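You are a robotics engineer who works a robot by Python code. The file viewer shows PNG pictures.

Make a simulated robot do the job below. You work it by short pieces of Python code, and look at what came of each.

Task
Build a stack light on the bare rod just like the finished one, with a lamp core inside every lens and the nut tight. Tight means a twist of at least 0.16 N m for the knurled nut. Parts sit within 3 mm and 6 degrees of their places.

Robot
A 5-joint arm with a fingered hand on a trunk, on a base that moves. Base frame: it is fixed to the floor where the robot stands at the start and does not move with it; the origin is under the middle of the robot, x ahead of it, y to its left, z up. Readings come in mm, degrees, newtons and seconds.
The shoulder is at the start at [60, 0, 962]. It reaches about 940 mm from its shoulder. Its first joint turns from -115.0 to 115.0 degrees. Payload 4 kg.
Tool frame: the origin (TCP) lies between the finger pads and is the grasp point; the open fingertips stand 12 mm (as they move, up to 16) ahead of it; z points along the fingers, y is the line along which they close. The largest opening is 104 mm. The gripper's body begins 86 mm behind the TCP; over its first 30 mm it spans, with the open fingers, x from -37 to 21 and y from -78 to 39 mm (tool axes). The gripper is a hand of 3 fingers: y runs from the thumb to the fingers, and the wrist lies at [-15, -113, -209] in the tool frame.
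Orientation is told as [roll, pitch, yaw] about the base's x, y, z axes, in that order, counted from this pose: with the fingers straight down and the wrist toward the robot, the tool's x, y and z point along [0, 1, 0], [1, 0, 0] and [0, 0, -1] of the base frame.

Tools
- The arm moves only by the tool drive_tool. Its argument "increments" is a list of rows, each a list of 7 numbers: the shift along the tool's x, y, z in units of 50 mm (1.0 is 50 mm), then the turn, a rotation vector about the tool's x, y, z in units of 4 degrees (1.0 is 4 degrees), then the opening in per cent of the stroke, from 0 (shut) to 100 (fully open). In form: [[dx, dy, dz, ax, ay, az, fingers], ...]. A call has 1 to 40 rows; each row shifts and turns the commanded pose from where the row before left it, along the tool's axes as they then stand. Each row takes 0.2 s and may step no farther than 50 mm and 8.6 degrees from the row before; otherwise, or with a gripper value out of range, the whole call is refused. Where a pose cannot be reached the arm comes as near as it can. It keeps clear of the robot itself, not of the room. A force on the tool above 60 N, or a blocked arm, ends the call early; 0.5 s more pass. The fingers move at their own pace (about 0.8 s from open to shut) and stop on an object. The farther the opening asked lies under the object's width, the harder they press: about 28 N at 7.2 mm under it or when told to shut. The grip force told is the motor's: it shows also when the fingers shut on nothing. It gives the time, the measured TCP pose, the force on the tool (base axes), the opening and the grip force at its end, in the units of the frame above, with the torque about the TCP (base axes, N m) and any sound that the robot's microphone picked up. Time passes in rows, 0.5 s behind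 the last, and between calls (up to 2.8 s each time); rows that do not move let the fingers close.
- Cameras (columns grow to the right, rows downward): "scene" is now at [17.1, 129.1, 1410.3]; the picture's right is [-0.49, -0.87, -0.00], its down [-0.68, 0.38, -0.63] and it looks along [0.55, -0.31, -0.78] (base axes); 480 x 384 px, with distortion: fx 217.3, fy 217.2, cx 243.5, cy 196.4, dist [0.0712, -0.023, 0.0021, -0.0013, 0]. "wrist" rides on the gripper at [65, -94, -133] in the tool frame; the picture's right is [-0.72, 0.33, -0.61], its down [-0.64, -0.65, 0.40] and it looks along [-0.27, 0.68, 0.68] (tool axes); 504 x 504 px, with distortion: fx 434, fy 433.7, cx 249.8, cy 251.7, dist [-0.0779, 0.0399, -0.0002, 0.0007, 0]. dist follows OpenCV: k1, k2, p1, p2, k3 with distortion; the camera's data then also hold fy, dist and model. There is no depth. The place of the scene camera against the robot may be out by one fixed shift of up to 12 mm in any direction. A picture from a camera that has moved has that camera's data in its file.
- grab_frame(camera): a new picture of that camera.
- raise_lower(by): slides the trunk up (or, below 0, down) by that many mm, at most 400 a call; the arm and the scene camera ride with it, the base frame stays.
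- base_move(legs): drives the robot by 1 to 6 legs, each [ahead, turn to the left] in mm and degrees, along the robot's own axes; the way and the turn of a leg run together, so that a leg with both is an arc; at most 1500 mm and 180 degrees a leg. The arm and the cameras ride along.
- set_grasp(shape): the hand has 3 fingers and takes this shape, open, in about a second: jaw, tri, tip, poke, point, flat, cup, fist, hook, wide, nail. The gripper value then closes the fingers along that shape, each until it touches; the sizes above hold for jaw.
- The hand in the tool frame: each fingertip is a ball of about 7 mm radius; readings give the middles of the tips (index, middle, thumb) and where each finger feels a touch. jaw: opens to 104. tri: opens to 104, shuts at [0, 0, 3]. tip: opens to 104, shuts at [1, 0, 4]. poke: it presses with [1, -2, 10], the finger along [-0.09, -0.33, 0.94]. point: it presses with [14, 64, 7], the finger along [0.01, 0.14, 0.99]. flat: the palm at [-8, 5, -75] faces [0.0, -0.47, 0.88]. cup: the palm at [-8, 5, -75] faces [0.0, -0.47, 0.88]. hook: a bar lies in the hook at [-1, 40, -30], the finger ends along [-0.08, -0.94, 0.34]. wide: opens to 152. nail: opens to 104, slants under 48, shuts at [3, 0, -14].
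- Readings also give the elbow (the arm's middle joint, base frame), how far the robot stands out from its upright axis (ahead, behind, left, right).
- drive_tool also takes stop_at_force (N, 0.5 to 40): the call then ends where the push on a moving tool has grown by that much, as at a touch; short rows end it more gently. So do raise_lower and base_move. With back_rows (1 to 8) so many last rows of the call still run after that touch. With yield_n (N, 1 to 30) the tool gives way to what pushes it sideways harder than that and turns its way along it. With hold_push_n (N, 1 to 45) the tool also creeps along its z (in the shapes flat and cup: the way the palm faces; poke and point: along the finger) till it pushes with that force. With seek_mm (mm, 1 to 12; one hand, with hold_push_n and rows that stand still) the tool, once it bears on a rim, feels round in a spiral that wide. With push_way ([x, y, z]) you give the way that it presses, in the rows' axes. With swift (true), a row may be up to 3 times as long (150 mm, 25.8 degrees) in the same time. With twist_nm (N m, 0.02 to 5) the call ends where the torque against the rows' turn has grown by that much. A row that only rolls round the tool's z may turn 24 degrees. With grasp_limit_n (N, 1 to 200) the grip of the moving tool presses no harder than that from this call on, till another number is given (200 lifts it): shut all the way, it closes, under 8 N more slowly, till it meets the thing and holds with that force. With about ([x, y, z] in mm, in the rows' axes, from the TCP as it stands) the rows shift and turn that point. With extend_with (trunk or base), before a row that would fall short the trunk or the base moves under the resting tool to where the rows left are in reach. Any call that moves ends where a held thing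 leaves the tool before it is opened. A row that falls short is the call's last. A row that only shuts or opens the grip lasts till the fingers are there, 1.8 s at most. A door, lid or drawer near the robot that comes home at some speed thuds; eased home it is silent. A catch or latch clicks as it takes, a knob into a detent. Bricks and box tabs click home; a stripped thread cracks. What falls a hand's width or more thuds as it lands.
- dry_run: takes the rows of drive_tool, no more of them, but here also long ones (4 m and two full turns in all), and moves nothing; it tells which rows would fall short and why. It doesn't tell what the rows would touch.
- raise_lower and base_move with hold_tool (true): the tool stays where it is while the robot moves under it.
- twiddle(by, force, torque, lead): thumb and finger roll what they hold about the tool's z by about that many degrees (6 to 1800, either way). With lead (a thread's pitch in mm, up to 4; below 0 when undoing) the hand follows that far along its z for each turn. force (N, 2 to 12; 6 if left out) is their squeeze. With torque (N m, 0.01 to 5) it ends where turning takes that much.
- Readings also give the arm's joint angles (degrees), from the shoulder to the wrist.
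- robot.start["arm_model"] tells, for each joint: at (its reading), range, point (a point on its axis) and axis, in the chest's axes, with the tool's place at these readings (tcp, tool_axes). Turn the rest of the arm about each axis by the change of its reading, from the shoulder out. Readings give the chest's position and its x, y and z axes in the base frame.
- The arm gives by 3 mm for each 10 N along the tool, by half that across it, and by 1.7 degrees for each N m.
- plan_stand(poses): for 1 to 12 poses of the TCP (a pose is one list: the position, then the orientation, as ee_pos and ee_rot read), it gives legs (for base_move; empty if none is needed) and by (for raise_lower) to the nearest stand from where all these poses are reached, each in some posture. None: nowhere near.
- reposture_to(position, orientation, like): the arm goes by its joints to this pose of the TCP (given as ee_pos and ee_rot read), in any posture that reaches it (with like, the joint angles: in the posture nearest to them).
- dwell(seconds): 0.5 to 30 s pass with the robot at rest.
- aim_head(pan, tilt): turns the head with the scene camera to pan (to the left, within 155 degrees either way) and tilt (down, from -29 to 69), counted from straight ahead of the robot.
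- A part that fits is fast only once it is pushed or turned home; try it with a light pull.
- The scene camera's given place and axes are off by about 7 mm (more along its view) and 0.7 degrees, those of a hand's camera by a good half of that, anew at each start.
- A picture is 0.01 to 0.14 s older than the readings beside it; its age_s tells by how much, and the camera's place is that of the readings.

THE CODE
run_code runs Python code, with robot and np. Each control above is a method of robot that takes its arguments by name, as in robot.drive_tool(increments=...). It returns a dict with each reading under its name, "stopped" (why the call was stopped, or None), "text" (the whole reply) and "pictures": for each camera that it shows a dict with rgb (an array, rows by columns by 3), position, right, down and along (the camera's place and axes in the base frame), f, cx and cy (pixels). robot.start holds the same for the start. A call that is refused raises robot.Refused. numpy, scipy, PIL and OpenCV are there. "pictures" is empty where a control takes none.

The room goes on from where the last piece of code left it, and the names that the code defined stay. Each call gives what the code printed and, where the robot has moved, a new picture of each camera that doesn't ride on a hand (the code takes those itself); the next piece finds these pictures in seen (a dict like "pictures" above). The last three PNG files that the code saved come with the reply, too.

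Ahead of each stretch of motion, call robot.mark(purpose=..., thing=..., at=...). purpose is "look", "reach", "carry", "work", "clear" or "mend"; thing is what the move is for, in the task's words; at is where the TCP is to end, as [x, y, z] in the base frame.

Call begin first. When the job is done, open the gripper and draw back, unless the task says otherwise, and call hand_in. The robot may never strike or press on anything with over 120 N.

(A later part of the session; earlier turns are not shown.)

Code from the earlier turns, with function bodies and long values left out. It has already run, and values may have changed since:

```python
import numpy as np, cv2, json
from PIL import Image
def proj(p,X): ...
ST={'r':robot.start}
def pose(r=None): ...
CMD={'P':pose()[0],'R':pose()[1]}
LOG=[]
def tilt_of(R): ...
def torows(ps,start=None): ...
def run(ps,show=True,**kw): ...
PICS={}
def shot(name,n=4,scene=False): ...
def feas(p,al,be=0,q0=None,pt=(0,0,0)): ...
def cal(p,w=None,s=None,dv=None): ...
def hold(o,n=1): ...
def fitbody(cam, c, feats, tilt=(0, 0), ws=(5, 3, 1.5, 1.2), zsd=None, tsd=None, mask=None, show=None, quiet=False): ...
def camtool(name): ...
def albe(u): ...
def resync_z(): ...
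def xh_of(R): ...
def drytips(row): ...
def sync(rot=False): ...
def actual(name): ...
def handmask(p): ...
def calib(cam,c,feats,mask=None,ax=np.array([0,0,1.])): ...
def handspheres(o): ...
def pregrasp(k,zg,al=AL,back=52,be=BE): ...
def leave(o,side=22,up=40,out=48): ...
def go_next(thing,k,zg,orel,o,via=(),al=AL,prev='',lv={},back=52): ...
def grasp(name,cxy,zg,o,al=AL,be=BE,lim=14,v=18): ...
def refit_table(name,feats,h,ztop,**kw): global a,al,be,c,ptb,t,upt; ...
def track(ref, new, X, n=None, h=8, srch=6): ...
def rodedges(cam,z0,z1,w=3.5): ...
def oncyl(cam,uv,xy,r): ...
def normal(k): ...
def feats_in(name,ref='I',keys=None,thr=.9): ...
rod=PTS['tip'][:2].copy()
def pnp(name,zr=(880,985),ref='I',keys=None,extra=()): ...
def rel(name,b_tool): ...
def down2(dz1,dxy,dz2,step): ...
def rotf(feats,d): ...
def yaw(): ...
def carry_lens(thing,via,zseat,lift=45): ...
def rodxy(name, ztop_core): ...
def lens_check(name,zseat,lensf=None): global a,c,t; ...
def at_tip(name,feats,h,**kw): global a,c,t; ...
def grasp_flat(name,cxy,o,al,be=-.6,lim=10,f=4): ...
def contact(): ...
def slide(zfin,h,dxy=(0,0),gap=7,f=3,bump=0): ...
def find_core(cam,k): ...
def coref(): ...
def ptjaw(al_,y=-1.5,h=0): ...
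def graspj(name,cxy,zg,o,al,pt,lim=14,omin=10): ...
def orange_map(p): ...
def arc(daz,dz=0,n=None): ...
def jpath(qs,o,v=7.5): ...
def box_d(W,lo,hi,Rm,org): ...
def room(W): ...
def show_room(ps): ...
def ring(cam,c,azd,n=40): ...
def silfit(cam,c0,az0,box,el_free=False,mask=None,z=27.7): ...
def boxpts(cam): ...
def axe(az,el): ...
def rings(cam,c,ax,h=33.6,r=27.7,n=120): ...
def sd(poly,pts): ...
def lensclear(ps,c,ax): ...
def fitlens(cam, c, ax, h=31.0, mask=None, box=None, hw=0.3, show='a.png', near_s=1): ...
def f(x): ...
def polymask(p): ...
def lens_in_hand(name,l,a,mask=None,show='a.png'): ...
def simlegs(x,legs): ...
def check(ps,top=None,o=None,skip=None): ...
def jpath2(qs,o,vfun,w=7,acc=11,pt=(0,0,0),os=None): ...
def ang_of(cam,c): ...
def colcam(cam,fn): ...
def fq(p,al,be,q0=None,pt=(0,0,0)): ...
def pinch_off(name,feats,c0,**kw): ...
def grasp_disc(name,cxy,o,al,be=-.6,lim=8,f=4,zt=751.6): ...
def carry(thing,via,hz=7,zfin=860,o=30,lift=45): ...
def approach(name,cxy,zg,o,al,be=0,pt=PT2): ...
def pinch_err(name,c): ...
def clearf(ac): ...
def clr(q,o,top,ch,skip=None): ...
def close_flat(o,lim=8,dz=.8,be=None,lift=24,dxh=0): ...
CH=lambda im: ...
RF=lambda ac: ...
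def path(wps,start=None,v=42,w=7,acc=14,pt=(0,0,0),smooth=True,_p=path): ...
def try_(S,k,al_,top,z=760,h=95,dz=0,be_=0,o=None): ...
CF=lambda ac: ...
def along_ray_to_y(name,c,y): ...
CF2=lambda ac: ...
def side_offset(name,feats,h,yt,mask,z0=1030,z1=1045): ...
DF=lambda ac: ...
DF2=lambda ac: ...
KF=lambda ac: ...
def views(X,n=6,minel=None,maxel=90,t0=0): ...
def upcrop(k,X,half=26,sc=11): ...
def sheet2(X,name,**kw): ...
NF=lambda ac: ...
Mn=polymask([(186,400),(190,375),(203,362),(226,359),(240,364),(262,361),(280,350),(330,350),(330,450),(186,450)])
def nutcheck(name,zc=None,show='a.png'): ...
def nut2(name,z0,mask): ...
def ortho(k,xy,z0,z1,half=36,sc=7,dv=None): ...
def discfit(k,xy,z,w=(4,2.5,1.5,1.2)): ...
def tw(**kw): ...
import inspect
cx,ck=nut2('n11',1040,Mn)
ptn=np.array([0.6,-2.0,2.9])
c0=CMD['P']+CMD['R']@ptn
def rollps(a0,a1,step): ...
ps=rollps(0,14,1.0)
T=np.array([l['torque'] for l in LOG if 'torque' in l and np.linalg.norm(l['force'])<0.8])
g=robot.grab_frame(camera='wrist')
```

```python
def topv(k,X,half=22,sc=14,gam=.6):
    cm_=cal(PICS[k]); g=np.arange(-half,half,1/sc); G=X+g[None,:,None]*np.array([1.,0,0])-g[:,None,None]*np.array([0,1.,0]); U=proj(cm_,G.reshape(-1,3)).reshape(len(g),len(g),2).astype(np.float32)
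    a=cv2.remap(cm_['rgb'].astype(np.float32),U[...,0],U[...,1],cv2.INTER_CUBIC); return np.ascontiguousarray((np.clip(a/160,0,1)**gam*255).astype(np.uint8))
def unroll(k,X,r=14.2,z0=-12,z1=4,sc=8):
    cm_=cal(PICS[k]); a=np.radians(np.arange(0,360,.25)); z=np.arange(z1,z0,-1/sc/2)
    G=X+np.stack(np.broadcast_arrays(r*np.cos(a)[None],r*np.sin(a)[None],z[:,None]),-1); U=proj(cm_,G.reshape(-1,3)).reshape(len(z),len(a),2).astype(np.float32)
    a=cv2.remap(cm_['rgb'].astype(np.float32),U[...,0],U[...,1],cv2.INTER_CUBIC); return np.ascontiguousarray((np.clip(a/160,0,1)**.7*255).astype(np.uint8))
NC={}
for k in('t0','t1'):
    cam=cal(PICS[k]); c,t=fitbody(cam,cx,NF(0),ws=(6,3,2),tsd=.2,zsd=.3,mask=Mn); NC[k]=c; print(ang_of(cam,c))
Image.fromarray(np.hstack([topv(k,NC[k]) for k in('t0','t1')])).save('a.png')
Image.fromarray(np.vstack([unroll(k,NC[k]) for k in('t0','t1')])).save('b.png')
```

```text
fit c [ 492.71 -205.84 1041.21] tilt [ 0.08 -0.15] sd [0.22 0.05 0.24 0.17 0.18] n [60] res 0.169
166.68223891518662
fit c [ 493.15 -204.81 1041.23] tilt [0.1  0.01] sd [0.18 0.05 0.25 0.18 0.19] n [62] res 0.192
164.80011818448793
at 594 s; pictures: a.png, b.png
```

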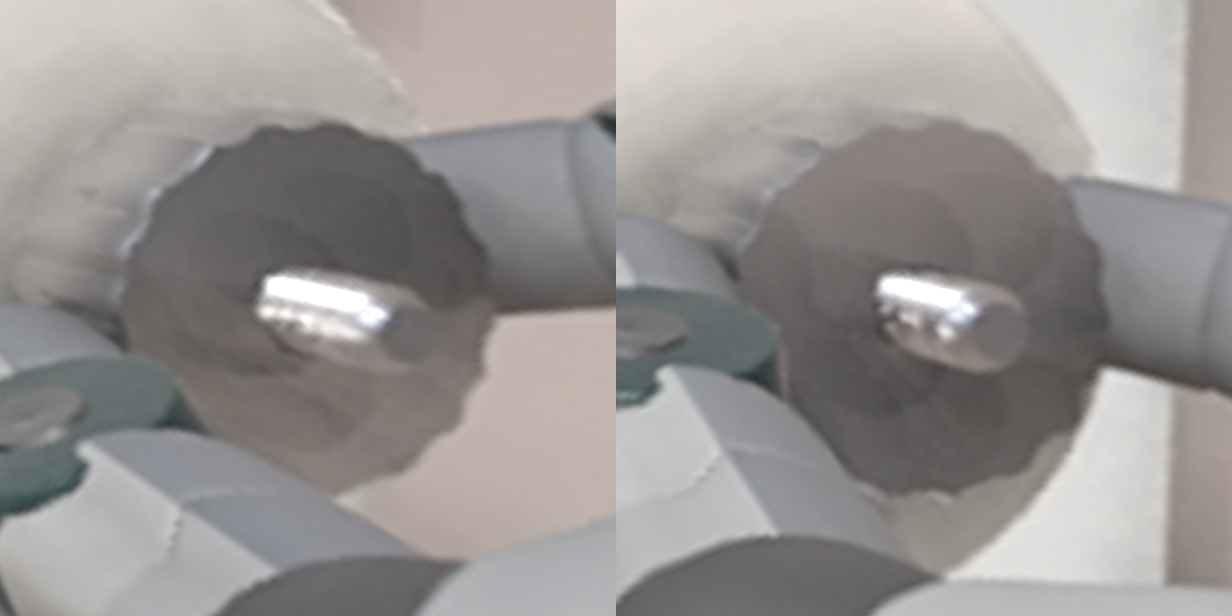

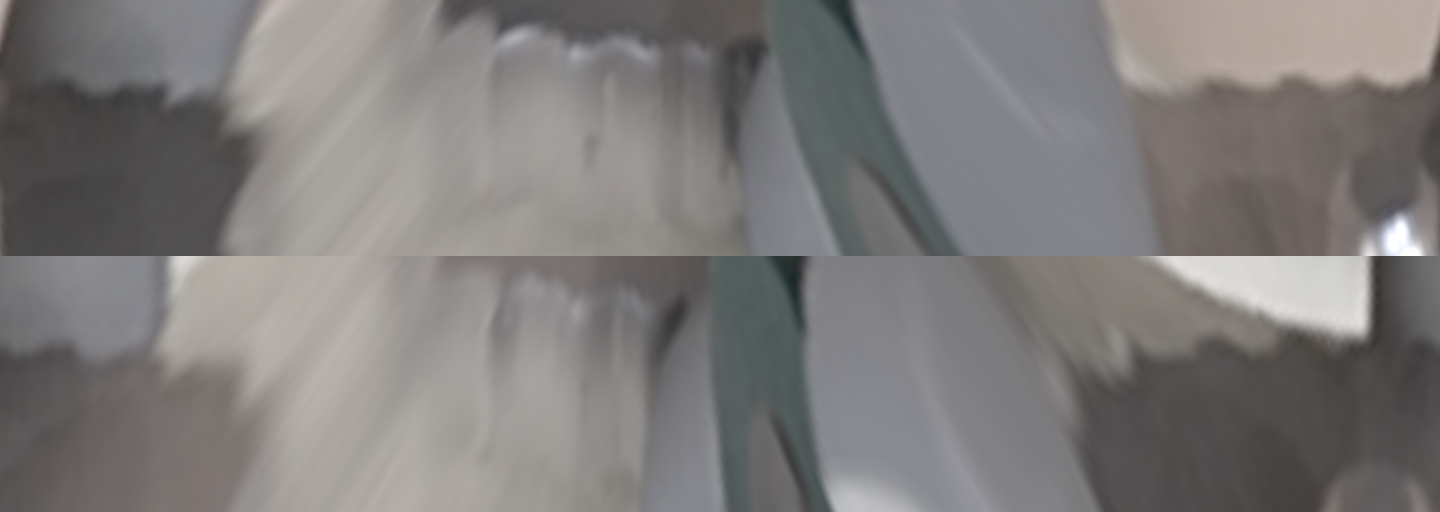

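```python
ps=rollps(14,30,1.0)
print(robot.dry_run(increments=torows(ps))['text'])
P,R,q=feas(c0,30,0,None,ptn); print(q,np.degrees(np.arctan2(R[1,1],R[0,1])))
r=run(ps+[ps[-1]]*2,twist_nm=0.15,grasp_limit_n=25)
shot('t2',4)
cam=cal(PICS['t2']); c,t=fitbody(cam,cx,NF(0),ws=(6,3,2),tsd=.2,zsd=.3,mask=Mn); NC['t2']=c
Image.fromarray(np.hstack([upcrop(n,np.r_[cx[:2],cx[2]-5],half=30,sc=10) for n in('t1','t2')])).save('a.png')
Image.fromarray(np.vstack([unroll(k,NC[k]) for k in('t0','t1','t2')])).save('b.png')
```

```text
every row is in reach
fingertips at the last pose, as now bent (base frame): [[511.0, -209.0, 1038.0], [483.0, -244.0, 1087.0], [475.0, -203.0, 1037.0]]
[ 74.29   7.85 100.96  24.94  43.79] -14.394818437977271
t 599.6 stop None pos [499.6, -207.0, 1039.9] rot [30.2, -0.4, -14.4] F [18.0, 4.2, 1.2] T [0.02, -0.07, 0.02] open 6.0 grip 24.9
    mean force: [17.79, 3.77, 2.03]
    fingertips: [[0.5, 9.0, 4.1], [-7.1, -2.6, -59.0], [10.0, 7.9, -5.9]]
    touch: [[2.0, 7.5, 1.5], -, -]
    joints allow a turn about the tool's z of: [0.0, 0.0]
    stops so far: 1
   rows 18 err [ 5.94  1.6  -0.12] [ 0.09 -0.44 -0.  ] chest [-46.1, -495.7, 961.4] q [ 74.4   8.2 100.5  24.5  43.8]
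fit c [ 494.97 -205.15 1041.09] tilt [ 0.04 -0.03] sd [0.2  0.06 0.3  0.2  0.2 ] n [27] res 0.156
at 600 s; pictures: scene, a.png, b.png
```

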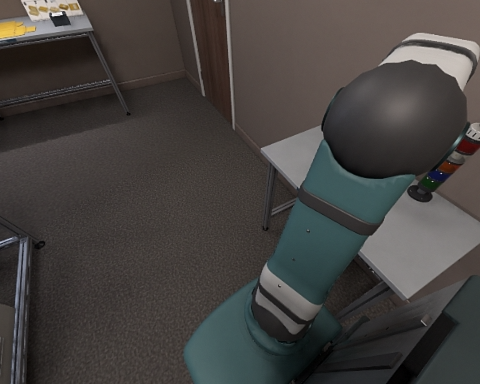

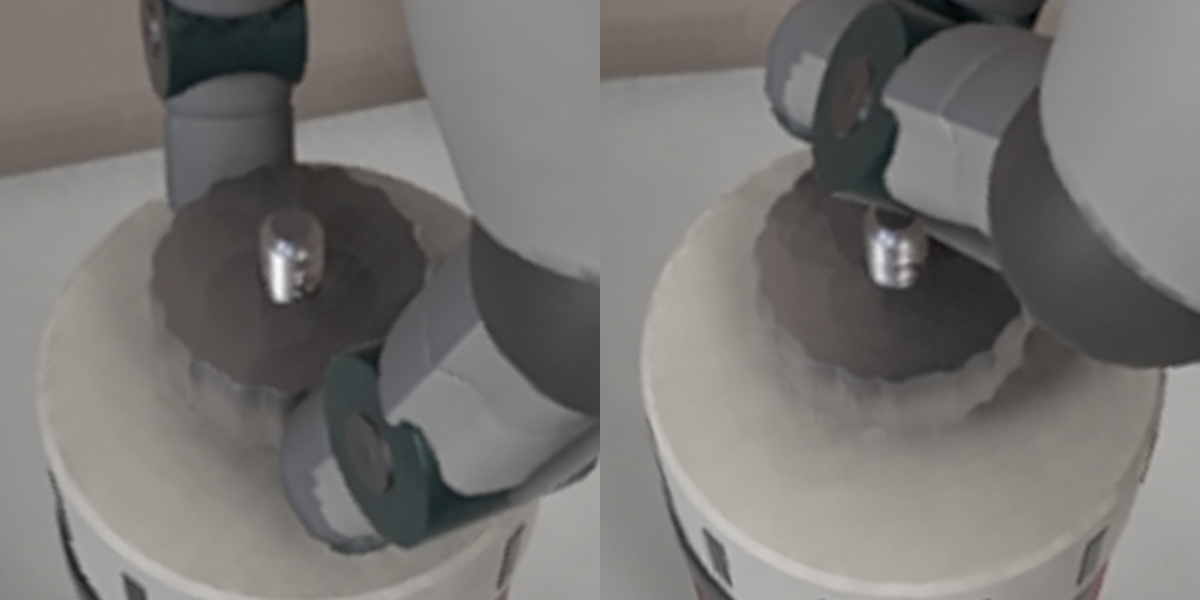

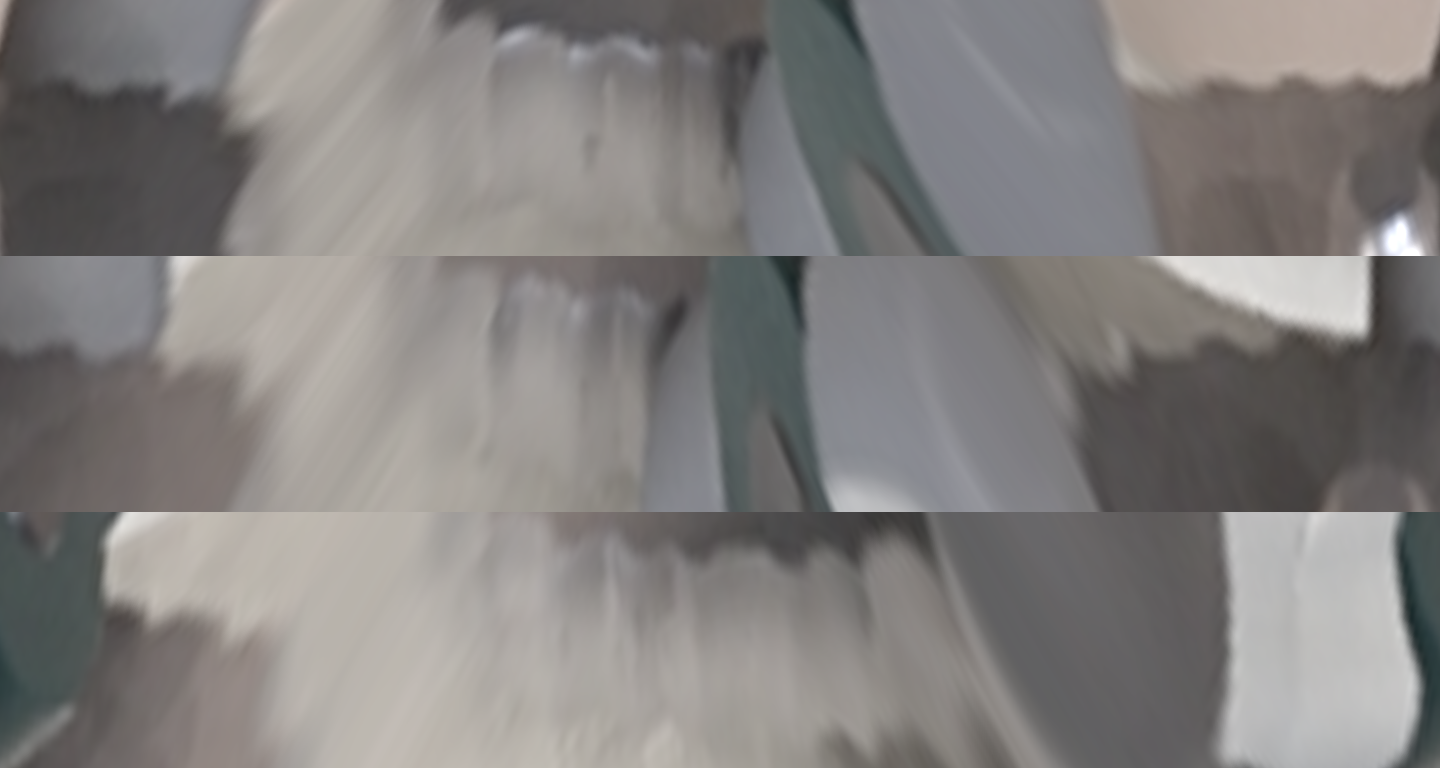

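```python
robot.mark(purpose='mend',thing='knurled nut',at=[494.0,-208.0,1044.0])
P,R,q=feas(c0+[0,0,3],29,0,None,ptn)
r=run([(CMD['P'],CMD['R'],42),(P,R,42),(P,R,42)],grasp_limit_n=15)
for i,l in enumerate(LOG):
    if 'fingers rolled' in l['text']: print(i,l['text'].split('stops so far')[1])
FT=np.array([[l['opening'],*np.ravel(np.array(l['fingertips'])[[0,2]]),l['finger_force']] for l in LOG if l.get('shape')=='tip' and 'fingertips' in l])
FT=FT[np.argsort(FT[:,0])]
np.set_printoptions(linewidth=200,suppress=True,threshold=5000); print(np.unique(FT.round(0),axis=0))
shot('t3',4); Image.fromarray(upcrop('t3',np.r_[cx[:2],cx[2]-5],half=36,sc=11)).save('a.png')
```

```text
t 602.8 stop None pos [495.6, -209.6, 1044.0] rot [28.9, -0.2, -13.5] F [0.7, -0.4, 0.0] T [0.03, 0.04, -0.05] open 42.7 grip 0.2
    fingertips: [[-0.5, 27.8, 3.8], [-9.2, -3.4, -46.7], [0.0, -30.0, 3.5]]
    joints allow a turn about the tool's z of: [0.0, 0.0]
    stops so far: 1
   rows 3 err [ 1.89 -1.06  0.95] [-0.14 -0.17 -0.04] chest [-47.8, -495.0, 962.0] q [ 74.3   8.  100.   26.3  42.4]
184 : 1
fingers rolled: 355.0
strokes: 11
stopped: it turns too hard, or the strokes slip, at about 0.01 N m
186 : 1
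fingers rolled: 120.0
strokes: 4
187 : 1
fingers rolled: 722.0
strokes: 19
188 : 1
fingers rolled: 255.0
strokes: 7
stopped: the wrist has no room to roll
[[  0.   2.   2.   5.  -2.  -8.   4.  13.]
 [  1.   1.   6.   4.   0. -10.   4.   0.]
 [  6.   0.   9.   4.  10.   8.  -6.  25.]
 [ 16.  -0.  15.   5.  -0. -17.   3.   0.]
 [ 19.  -1.  16.   4.   1. -18.   3.   4.]
 [ 19.  -1.  16.   4.   1. -18.   3.   5.]
 [ 19.   0.  14.   5.   0. -20.   2.  14.]
 [ 19.   0.  14.   5.   1. -19.   3.  14.]
 [ 19.   0.  14.   5.   1. -18.   2.  14.]
 [ 19.   1.  13.   4.   2. -18.   3.  14.]
 [ 20.  -1.  16.   4.   0. -19.   3.   5.]
 [ 20.  -1.  16.   4.   1. -18.   3.   4.]
 [ 20.  -1.  16.   4.   1. -18.   3.   5.]
 [ 20.  -1.  17.   4.   0. -19.   3.   4.]
 [ 20.   1.  18.   4.  -1. -20.   3.   6.]
 [ 21.  -0.  19.   5.   0. -20.   3.   6.]
 [ 21.  -0.  19.   5.   1. -19.   3.   6.]
 [ 22.  -1.  16.   3.   0. -19.   3.   4.]
 [ 22.  -1.  17.   4.   0. -19.   2.   7.]
 [ 22.   0.  16.   4.  -0. -21.   4.  13.]
 [ 22.   0.  17.   4.   0. -20.   3.   6.]
 [ 22.   3.  16.   4.  -0. -21.   4.  18.]
 [ 23.  -1.  16.   3.   1. -19.   3.   4.]
 [ 23.  -1.  17.   4.   0. -19.   2.   7.]
 [ 24.   7.  22.   5.  -6. -22.   4.   0.]
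 [ 26.  -0.  17.   4.  -0. -21.   2.   9.]
 [ 26.   8.  20.   4.  -8. -22.   4.   0.]
 [ 34.  -0.  24.   4.   0. -26.   3.   0.]
 [ 40.   0.  26.   4.  -1. -28.   3.   0.]
 [ 42.  -0.  27.   4.  -0. -29.   3.   0.]
 [ 42.   0.  28.   5.   0. -29.   3.   0.]
 [ 42.  -0.  29.   4.   1. -30.   3.   0.]
 [ 43.  -0.  28.   4.   0. -30.   4.   0.]
 [ 43.   1.  29.   4.   0. -29.   3.   0.]
 [ 45.   0.  29.   4.  -0. -32.   3.   0.]
 [ 46.   0.  30.   4.   0. -32.   3.   0.]
 [ 47.   0.  27.   4.   0. -37.   3.   8.]
 [ 47.   0.  29.   4.  -0. -34.   4.  10.]
 [ 47.   0.  30.   4.   1. -34.   3.  14.]
 [ 47.   0.  30.   5.  -1. -32.   3.  14.]
 [ 47.   0.  30.   5.   1. -33.   3.  14.]
 [ 47.   0.  31.   4.   0. -32.   3.   0.]
 [ 48.  -1.  30.   4.  -0. -34.   3.   8.]
 [ 48.  -1.  30.   4.   2. -34.   3.   8.]
 [ 48.  -1.  32.   4.   0. -32.   3.  11.]
 [ 48.  -0.  27.   4.   0. -37.   3.   8.]
 [ 48.  -0.  27.   4.   2. -37.   3.   8.]
 [ 48.  -0.  28.   4.   1. -36.   3.   8.]
 [ 48.  -0.  28.   4.   1. -36.   3.   9.]
 [ 48.  -0.  28.   4.   1. -36.   4.   8.]
 [ 48.   0.  30.   5.   0. -32.   4.  14.]
 [ 48.   1.  27.   4.   0. -37.   3.   8.]
 [ 48.   1.  28.   4.   0. -37.   2.   8.]
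 [ 48.   1.  28.   4.   1. -37.   4.   8.]
 [ 49.  -0.  27.   4.   0. -36.   2.   8.]
 [ 49.  -0.  29.   4.  -1. -35.   3.   4.]
 [ 49.  -0.  29.   4.   0. -35.   3.   5.]
 [ 49.   0.  32.   4.  -0. -34.   3.   0.]
 [ 49.   1.  28.   4.   0. -37.   2.   8.]
 [ 49.   1.  32.   4.   0. -32.   3.  11.]
 [ 50.  -0.  28.   4.   1. -37.   3.   8.]
 [ 50.  -0.  29.   4.  -0. -35.   3.   5.]
 [ 50.   0.  30.   5.  -0. -32.   2.  14.]
 [ 50.   0.  31.   4.  -0. -34.   3.   5.]
 [ 50.  -0.  33.   4.  -0. -33.   3.   5.]
 [ 50.  -0.  33.   4.   1. -34.   3.   4.]
 [ 50.  -0.  33.   4.   1. -34.   3.   5.]
 [ 52.   0.  31.   4.   1. -36.   3.   5.]
 [ 55.  -0.  34.   4.  -0. -35.   3.   0.]
 [ 58.  -1.  36.   4.   0. -36.   3.   0.]
 [ 59.   0.  35.   4.   1. -38.   4.   0.]
 [ 64.  -0.  37.   3.   1. -39.   4.   0.]
 [ 66.   0.  39.   4.  -1. -41.   4.   0.]
 [ 69.  -1.  43.   4.   0. -44.   2.   0.]
 [ 70.  -0.  44.   4.  -0. -44.   3.   0.]
 [ 70.   1.  41.   4.   0. -42.   3.   0.]
 [ 72.  -0.  42.   4.   0. -43.   3.   0.]
 [ 73.   0.  40.   6.  -0. -40.   4.   0.]
 [ 73.  -0.  45.   5.  -0. -45.   3.   0.]
 [ 74.   0.  42.   4.   0. -43.   3.   0.]
 [ 74.   0.  44.   4.  -1. -44.   3.   0.]
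 [ 74.   0.  44.   4.   1. -45.   2.   0.]
 [ 76.  -1.  44.   4.   0. -46.   4.   0.]
 [ 76.  -0.  44.   3.   1. -45.   2.   0.]
 [ 76.  -0.  45.   5.  -0. -45.   3.   0.]
 [ 76.  -0.  46.   4.   0. -46.   3.   0.]
 [ 76.   1.  43.   4.  -0. -45.   3.   0.]
 [ 77.  -0.  43.   3.  -0. -45.   3.   0.]
 [ 77.   0.  43.   5.  -1. -44.   2.   0.]
 [ 78.  -0.  44.   4.  -0. -45.   3.   0.]
 [ 78.   0.  46.   5.  -0. -47.   3.   0.]
 [ 79.  -2.  46.   4.   0. -48.   3.   0.]
 [ 79.   0.  45.   4.   0. -47.   3.   0.]
 [ 79.   0.  47.   4.  -0. -46.   4.   0.]
 [ 79.   1.  46.   4.  -0. -46.   3.   0.]
 [ 82.   0.  48.   4.  -0. -48.   3.   0.]
 [ 82.   0.  48.   5.   0. -43.   3.   0.]
 [ 83.   0.  48.   4.   0. -49.   4.   0.]
 [ 83.   0.  48.   4.  -0. -48.   3.   0.]
 [ 84.   1.  48.   4.  -0. -48.   4.   0.]
 [ 93.  -1.  54.   4.   0. -59.   1.   0.]
 [ 94.   0.  54.   5.   0. -59.   1.   0.]]
at 603 s; pictures: scene, a.png
```

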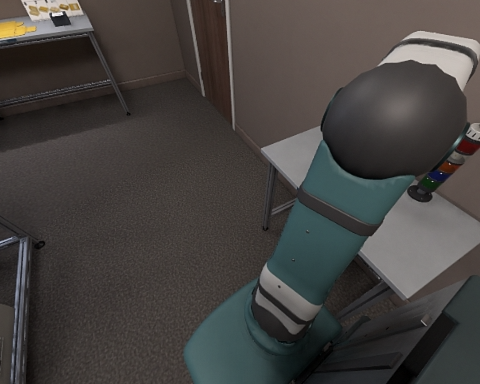

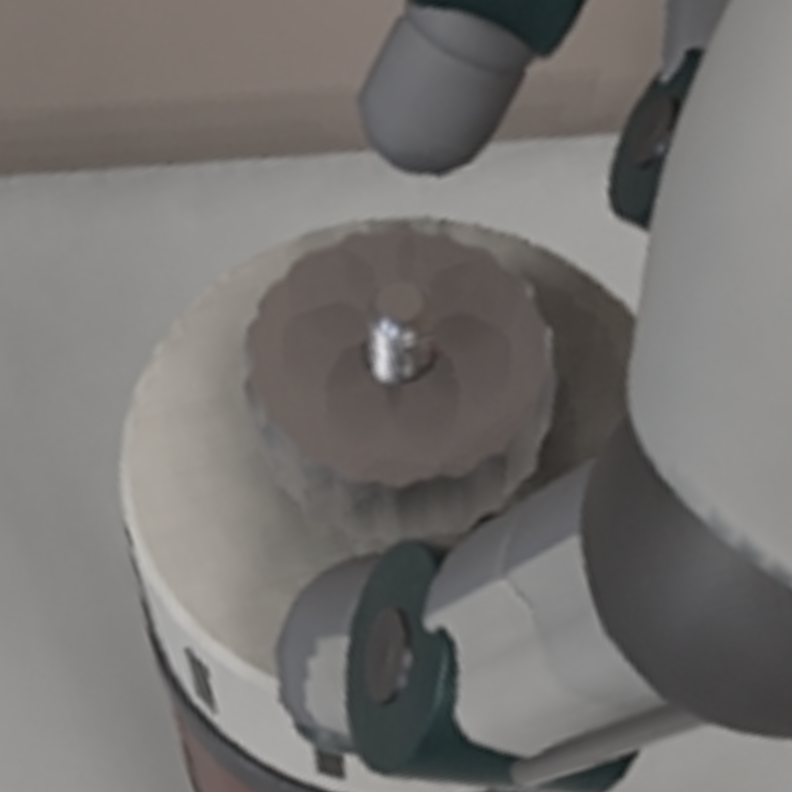

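```python
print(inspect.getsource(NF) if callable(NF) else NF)
print(sync(True))
ptn=np.array([0.0,-1.8,3.5])
cam=cal(PICS['t3']); c,t=fitbody(cam,cx,NF(0),ws=(6,3,2),tsd=.2,zsd=.3,mask=Mn); NC['t3']=c
P,R=camtool('t3'); print('nut top in tool',R.T@(c-P),'camtool-CMD',P-CMD['P'])
c1=np.array([c0[0]+.3,c0[1]+.3,1040.7-3.5-1.0]); print(c0,c1)
a0=tilt_of(CMD['R'])[0]; s0=CMD['P']+CMD['R']@ptn
ps=[];q=None; n=9
for i in range(1,n+1):
    u=i/n; u=u*u*(3-2*u)*.6+.4*u
    P,R,q=feas(s0+(c1-s0)*u,a0+(-14-a0)*u,0,q,ptn); ps.append((P,R,42))
robot.mark(purpose='mend',thing='knurled nut',at=[*map(float,ps[-1][0])])
r=run(ps)
shot('u0',4); cam=cal(PICS['u0']); c,t=fitbody(cam,cx,NF(0),ws=(6,3,2),tsd=.2,zsd=.3,mask=Mn,show='b.png'); NC['u0']=c
P,R=camtool('u0'); d=c-(P+R@ptn); print('nut top from pinch centre: xh',d@xh_of(R),'y',d@R[:,1],'up',d[2])
Image.fromarray(upcrop('u0',np.r_[cx[:2],cx[2]-5],half=36,sc=11)).save('a.png')
```

```text
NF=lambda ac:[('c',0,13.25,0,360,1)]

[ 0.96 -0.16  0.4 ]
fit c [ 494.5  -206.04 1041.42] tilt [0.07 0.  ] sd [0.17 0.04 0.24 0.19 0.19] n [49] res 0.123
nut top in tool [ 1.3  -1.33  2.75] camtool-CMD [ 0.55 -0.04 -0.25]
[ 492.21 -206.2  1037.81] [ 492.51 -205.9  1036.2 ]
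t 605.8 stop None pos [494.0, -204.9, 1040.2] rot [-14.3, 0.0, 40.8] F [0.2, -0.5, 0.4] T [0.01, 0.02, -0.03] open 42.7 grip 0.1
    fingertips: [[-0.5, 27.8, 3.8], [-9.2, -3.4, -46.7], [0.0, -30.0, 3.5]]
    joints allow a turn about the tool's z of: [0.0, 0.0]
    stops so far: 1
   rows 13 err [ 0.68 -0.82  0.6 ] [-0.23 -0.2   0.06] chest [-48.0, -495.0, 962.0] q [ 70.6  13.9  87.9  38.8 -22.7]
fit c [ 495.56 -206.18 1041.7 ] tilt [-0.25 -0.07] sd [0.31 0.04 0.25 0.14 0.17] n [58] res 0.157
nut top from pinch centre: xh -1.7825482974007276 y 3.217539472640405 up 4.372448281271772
at 606 s; pictures: scene, b.png, a.png
```

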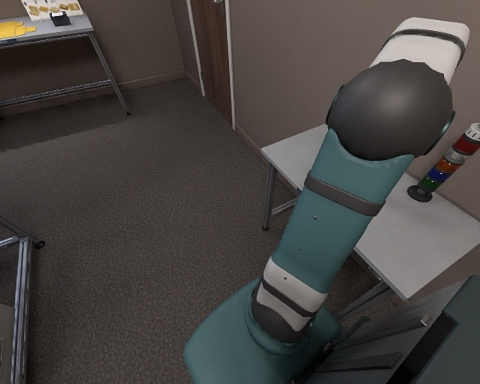

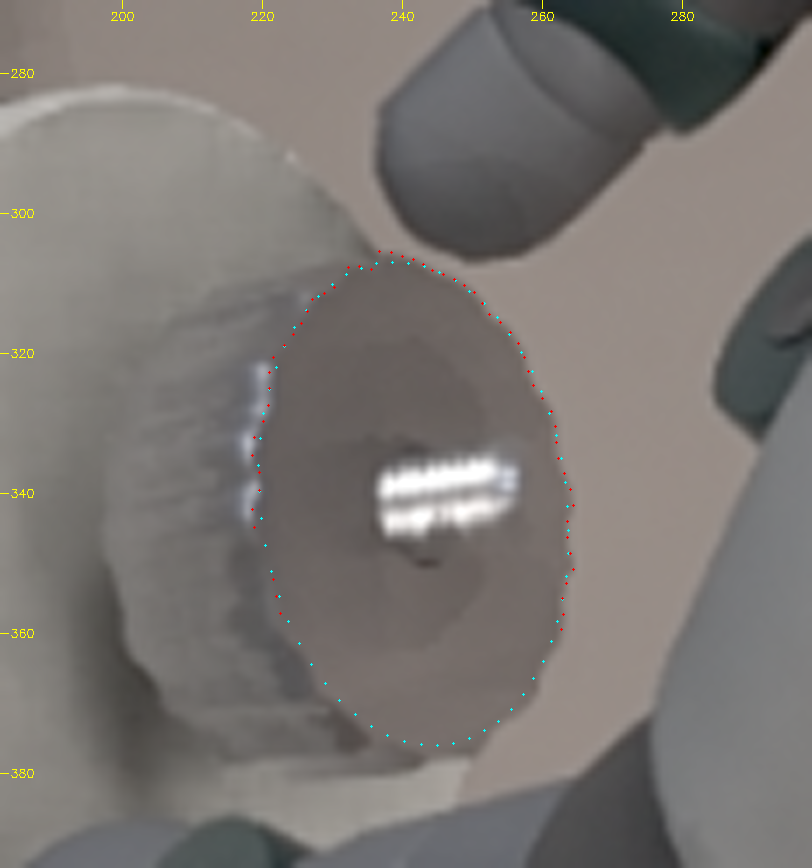

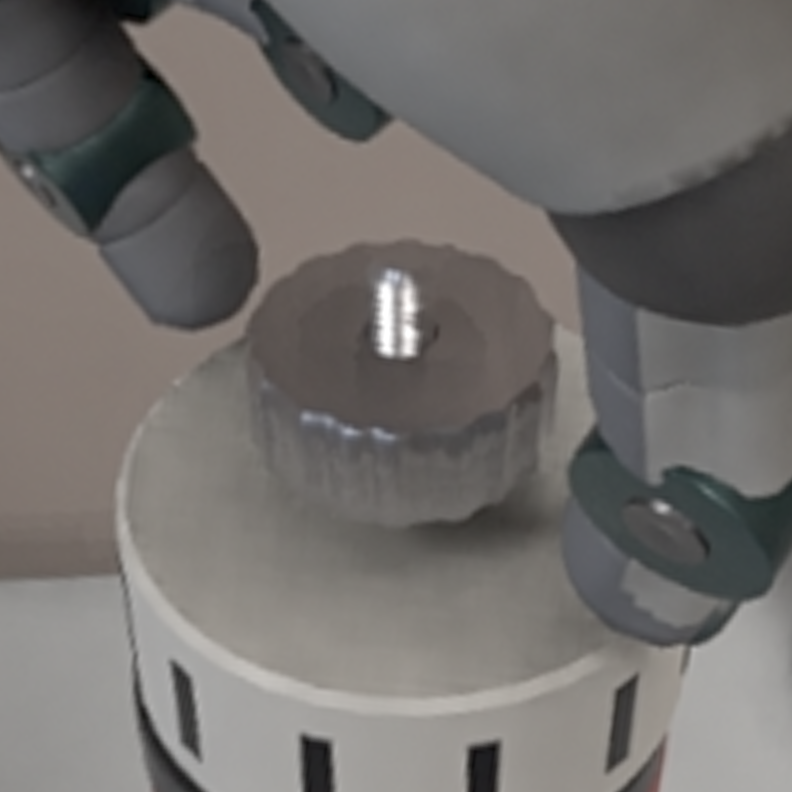

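```python
def nutfit(name,mask=None,z0=1041.4,show='b.png'):
    cam=cal(PICS[name]); P,R=camtool(name); ac=ang_of(cam,np.r_[rod,1040])
    c,t=fitbody(cam,np.r_[NC['u0'][:2],z0],NF(0),ws=(6,3,2),tsd=.2,zsd=2,mask=mask)
    c2,t=fitbody(cam,c+[0,-.7,0],[('c',-18.65,27.9,ac-80,ac+50,-1),('c',-18.65,27.9,ac+250,ac+280,-1)],ws=(6,3,1.5,1.2),tsd=.1,zsd=2,mask=mask,show=show)
    for cc in (c,c2):
        d=cc-(P+R@ptn); print('nut top from pinch centre: xh %.2f y %.2f up %.2f'%(d@xh_of(R),d@R[:,1],d[2]))
    return c,c2
print(type(Mn), getattr(Mn,'shape',None))
ca,cb=nutfit('u0',Mn)
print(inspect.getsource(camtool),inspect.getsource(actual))
print(camtool('u0')[0],actual('u0'),CMD['P'])
```

```text
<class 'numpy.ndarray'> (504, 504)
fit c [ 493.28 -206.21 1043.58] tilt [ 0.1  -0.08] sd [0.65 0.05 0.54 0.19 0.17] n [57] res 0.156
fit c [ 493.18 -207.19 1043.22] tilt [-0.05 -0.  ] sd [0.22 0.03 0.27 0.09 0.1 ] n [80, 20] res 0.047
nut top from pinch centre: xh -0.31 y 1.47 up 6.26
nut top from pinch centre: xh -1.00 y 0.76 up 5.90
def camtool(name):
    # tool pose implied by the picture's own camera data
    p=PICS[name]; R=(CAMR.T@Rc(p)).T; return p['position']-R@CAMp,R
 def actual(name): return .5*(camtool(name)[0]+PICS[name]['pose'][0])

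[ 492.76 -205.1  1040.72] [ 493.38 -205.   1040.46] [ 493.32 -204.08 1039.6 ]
at 606 s; pictures: b.png
```

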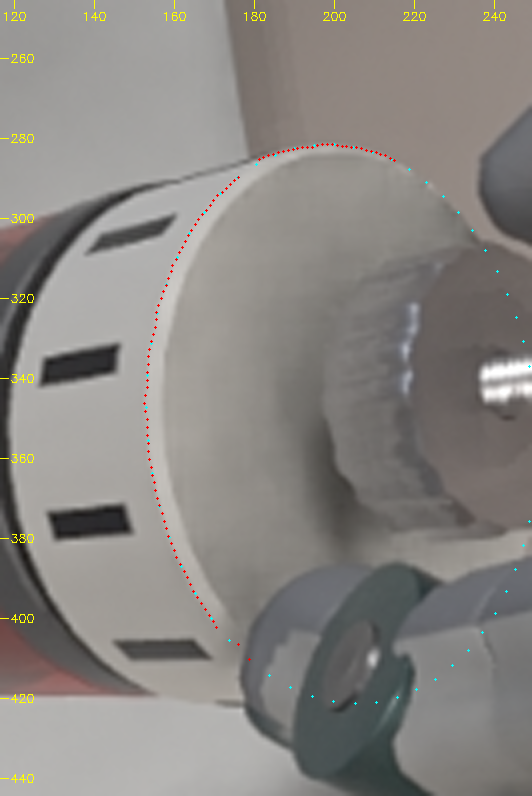

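```python
R=CMD['R']; c0=c1-0.4*xh_of(R)+0.5*R[:,1]
P,R,q=feas(c0,-14,0,None,ptn)
robot.mark(purpose='work',thing='knurled nut',at=[*map(float,feas(c0,12,0,None,ptn)[0])])
r=run([(P,R,32),(P,R,0),(P,R,0),(P,R,0)],grasp_limit_n=14)
def rep(name):
    r=ST['r']; P,R=pose(); F=np.array(r.get('mean force',r['force'])); print(name,'alpha %.1f'%tilt_of(R)[0],'Tz',r['torque'][2],'F xh %.2f y %.2f z %.2f'%(F@xh_of(R),F@R[:,1],F[2]))
    shot(name,6); cam=cal(PICS[name]); Pc,Rc_=camtool(name); c,t=fitbody(cam,Pc+Rc_@np.array([0.3,-.6,3.5])+[0,0,6],NF(0),ws=(6,3,2),tsd=.2,zsd=.5,mask=Mn); NC[name]=c
rep('u1')
Image.fromarray(upcrop('u1',NC['u1']-[0,0,5],half=30,sc=12)).save('a.png')
```

```text
t 607.9 stop None pos [494.7, -205.3, 1038.6] rot [-14.2, 0.0, 40.7] F [2.9, 0.2, 0.3] T [-0.02, 0.0, -0.01] open 21.2 grip 14.1
    mean force: [1.49, 0.21, 0.18]
    fingertips: [[-0.4, 15.8, 4.0], [-8.6, -2.9, -55.4], [0.9, -20.8, 2.9]]
    touch: [[1.3, 12.0, 4.0], -, [-0.2, -16.1, 2.7]]
    joints allow a turn about the tool's z of: [0.0, 0.0]
    stops so far: 1
   rows 4 err [ 0.74 -1.24 -1.  ] [-0.15 -0.13 -0.  ] chest [-47.6, -494.9, 962.0] q [ 70.6  13.9  87.9  38.8 -22.6]
u1 alpha -14.2 Tz -0.01 F xh -0.81 y 1.27 z 0.18
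fit c [ 493.45 -205.38 1041.21] tilt [ 0.11 -0.09] sd [0.44 0.06 0.36 0.16 0.18] n [51] res 0.205
at 608 s; pictures: scene, a.png
```

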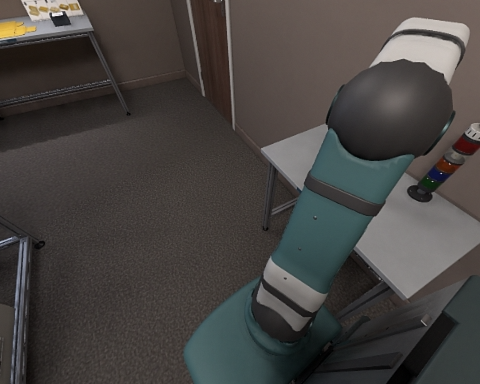

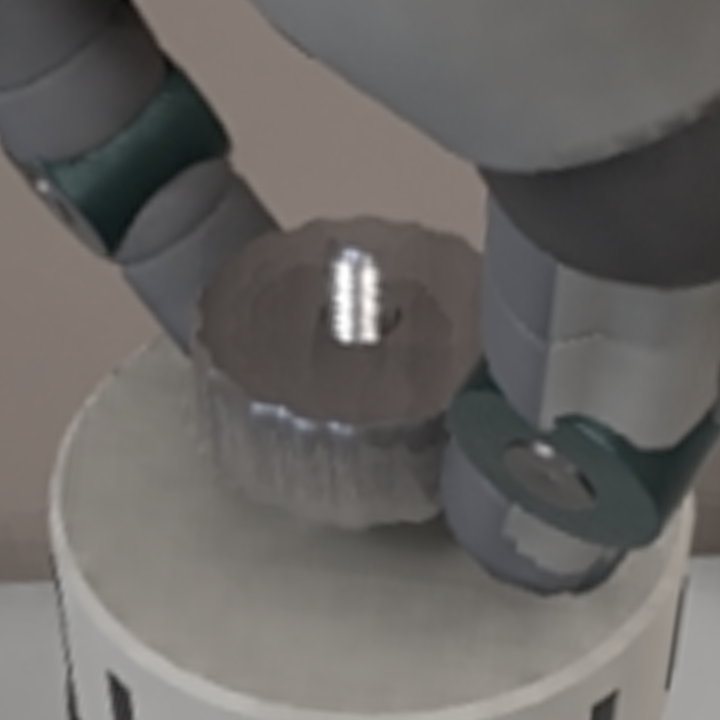

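```python
ps=rollps(-14,-7,1.75)
r=run(ps+[ps[-1]]*2,twist_nm=0.24)
rep('u2')
def lobes(k,show=False):
    cam=cal(PICS[k]); c=NC[k]; ac=ang_of(cam,c); a=np.arange(ac+75,ac+285,1.); rr=np.arange(11,16,.05)
    G=c+np.stack(np.broadcast_arrays(rr[:,None]*np.cos(np.radians(a))[None],rr[:,None]*np.sin(np.radians(a))[None],0*rr[:,None]),-1)
    U=proj(cam,G.reshape(-1,3)).reshape(len(rr),len(a),2).astype(np.float32); return cv2.remap(cam['rgb'].astype(np.float32),U[...,0],U[...,1],cv2.INTER_CUBIC)
Image.fromarray(np.vstack([unroll(k,NC[k],r=13.25) for k in('u1','u2')])).save('b.png')
Image.fromarray(np.hstack([topv(k,NC[k],half=18,sc=16) for k in('u1','u2')])).save('a.png')
```

```text
t 609.6 stop None pos [494.8, -205.4, 1038.6] rot [-7.1, 0.3, 31.4] F [3.2, 0.0, 0.2] T [0.05, 0.01, 0.06] open 21.2 grip 13.8
    mean force: [2.05, 1.14, 0.12]
    fingertips: [[0.9, 16.4, 3.9], [-9.3, -2.3, -59.3], [-1.3, -21.0, 3.0]]
    touch: [[1.1, 11.8, 3.9], -, [-1.1, -15.2, 3.4]]
    joints allow a turn about the tool's z of: [0.0, 0.0]
    stops so far: 1
   rows 6 err [ 0.33 -0.83 -1.07] [-0.24  0.2   0.07] chest [-47.5, -494.9, 962.0] q [ 71.3  15.   85.9  41.7 -11.7]
u2 alpha -7.1 Tz 0.06 F xh -0.10 y 2.34 z 0.12
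fit c [ 492.9  -206.05 1041.79] tilt [ 0.11 -0.17] sd [0.39 0.05 0.38 0.17 0.18] n [54] res 0.147
at 610 s; pictures: scene, b.png, a.png
```

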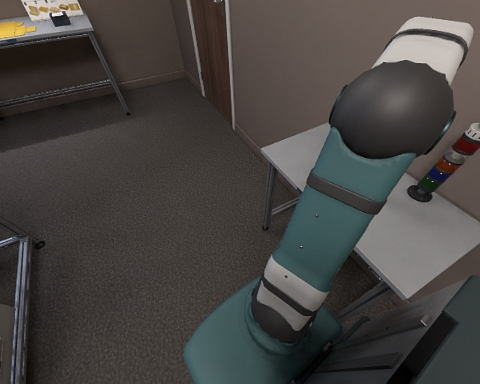

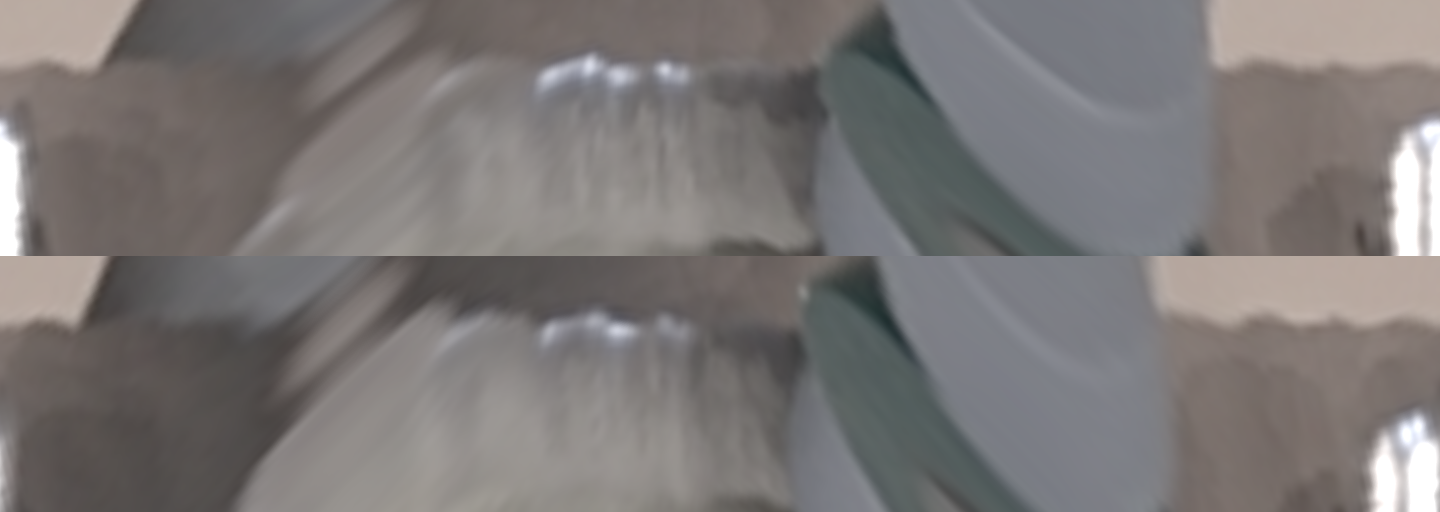

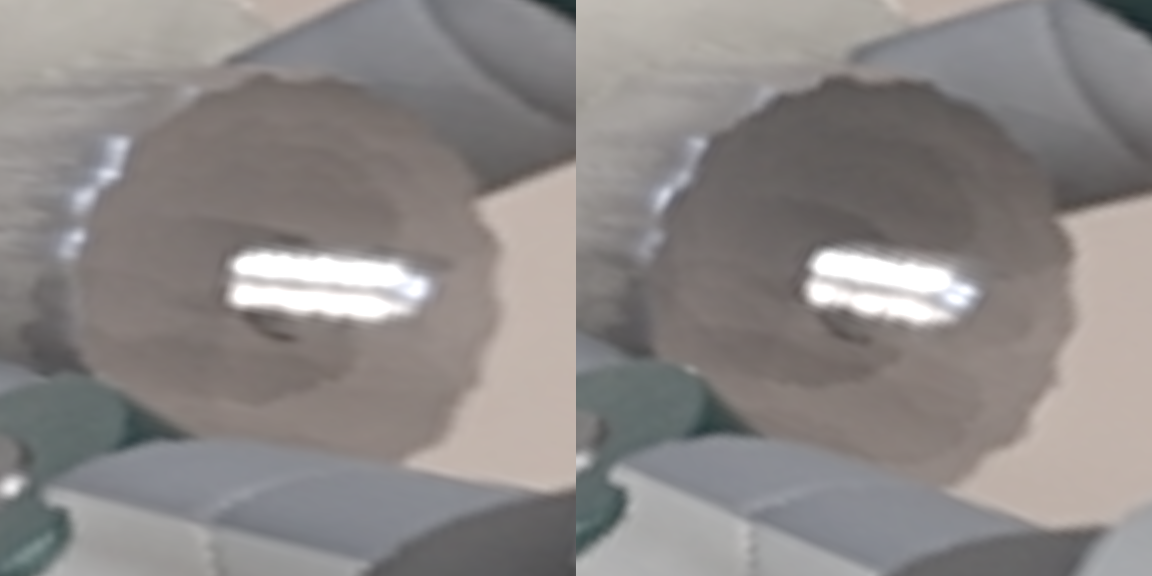

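```python
ps=rollps(-7,0,1.75)
r=run(ps+[ps[-1]]*2,twist_nm=0.2)
rep('u3')
Image.fromarray(np.vstack([unroll(k,NC[k],r=13.25) for k in('u1','u2','u3')])).save('b.png')
Image.fromarray(np.hstack([topv(k,NC[k],half=18,sc=16) for k in('u2','u3')])).save('a.png')
```

```text
t 611.6 stop None pos [494.8, -204.9, 1038.4] rot [-0.1, 0.0, 21.9] F [0.8, -1.3, 0.3] T [0.02, -0.02, 0.17] open 20.0 grip 13.7
    mean force: [1.03, -0.11, 0.76]
    fingertips: [[-0.3, 15.4, 4.0], [-9.3, -2.3, -59.3], [-2.0, -19.5, 3.1]]
    touch: [[0.4, 12.6, 4.0], -, [-0.7, -15.1, 3.7]]
    joints allow a turn about the tool's z of: [0.0, 0.0]
    stops so far: 1
   rows 6 err [-0.03  0.32 -1.3 ] [-0.09 -0.04  0.54] chest [-47.7, -495.0, 962.0] q [72.  15.  86.  42.  -0.4]
u3 alpha -0.1 Tz 0.17 F xh -0.49 y 0.91 z 0.76
fit c [ 492.79 -205.4  1041.36] tilt [-0.   -0.22] sd [0.33 0.06 0.37 0.17 0.19] n [56] res 0.173
at 612 s; pictures: scene, b.png, a.png
```

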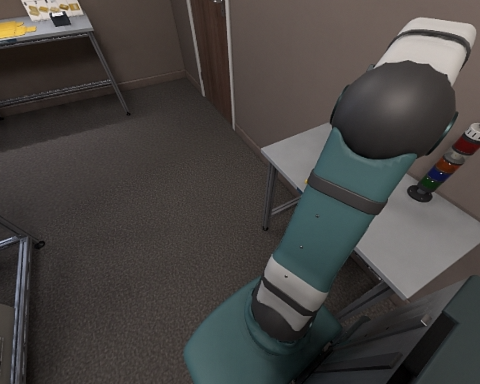

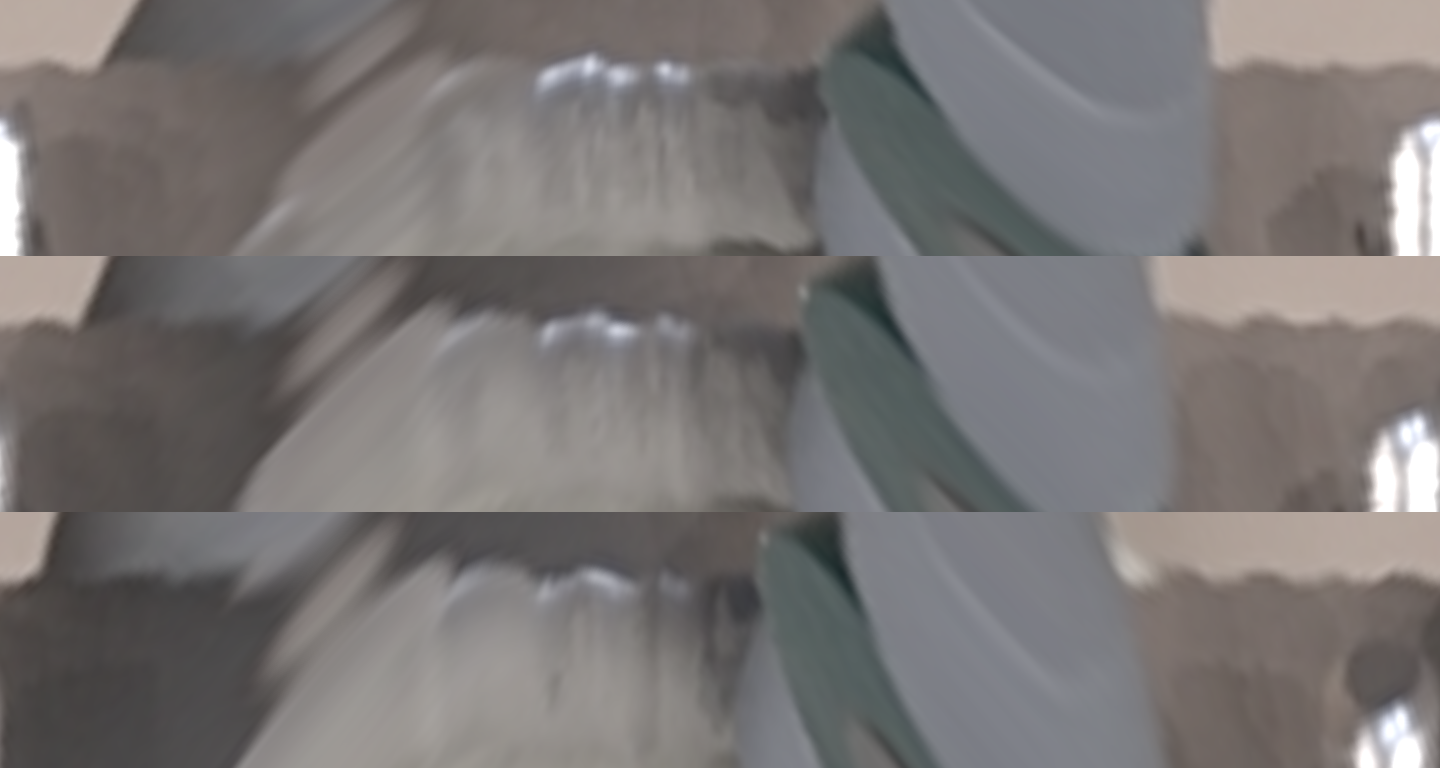

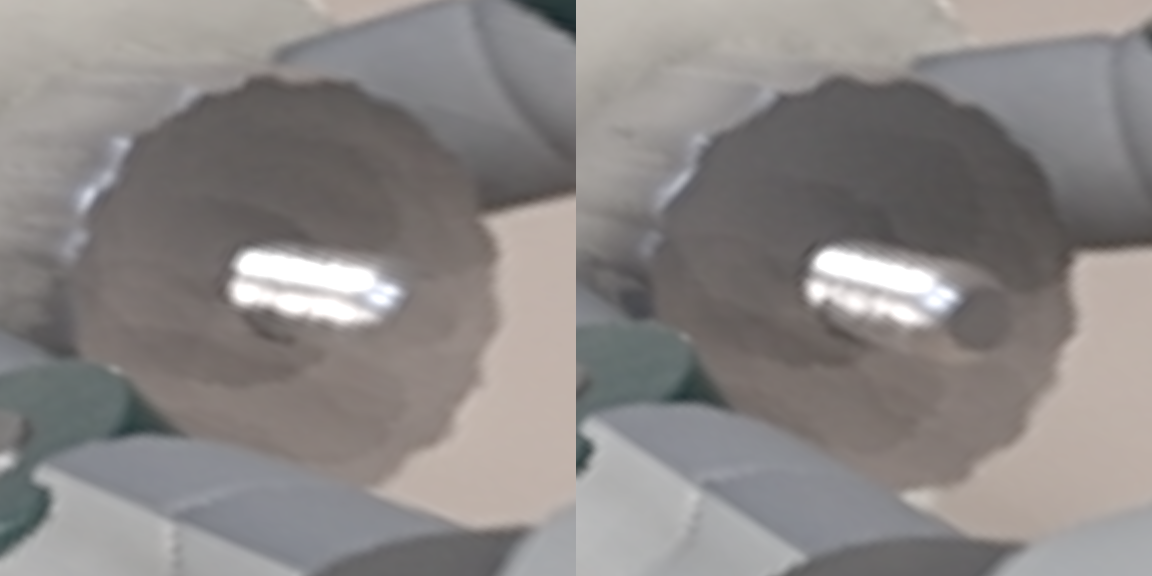

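```python
ps=rollps(0,4,1.34)
r=run(ps+[ps[-1]]*2,twist_nm=0.12)
rep('u4')
Image.fromarray(np.vstack([unroll(k,NC[k],r=13.25) for k in('u2','u3','u4')])).save('b.png')
Image.fromarray(np.hstack([topv(k,NC[k],half=18,sc=16) for k in('u3','u4')])).save('a.png')
```

```text
t 612.7 stop None pos [494.0, -204.3, 1039.1] rot [3.8, -0.2, 16.0] F [0.6, 3.8, -0.4] T [0.04, -0.06, 0.09] open 20.7 grip 14.6
    mean force: [0.14, 3.16, 0.26]
    fingertips: [[-0.5, 15.0, 3.7], [-9.3, -2.3, -59.3], [5.5, -19.3, 1.8]]
    touch: [[-0.4, 11.0, 4.1], -, [4.3, -14.0, 1.8]]
    joints allow a turn about the tool's z of: [0.0, 0.0]
    stops so far: 1
   rows 5 err [-0.95  1.32 -0.59] [-0.14 -0.25  0.34] chest [-47.7, -494.6, 962.0] q [72.4 14.5 87.  41.1  6.4]
u4 alpha 3.8 Tz 0.09 F xh 3.00 y 1.01 z 0.26
fit c [ 493.7  -205.81 1041.43] tilt [ 0.24 -0.17] sd [0.32 0.07 0.37 0.18 0.19] n [53] res 0.138
at 613 s; pictures: scene, b.png, a.png
```

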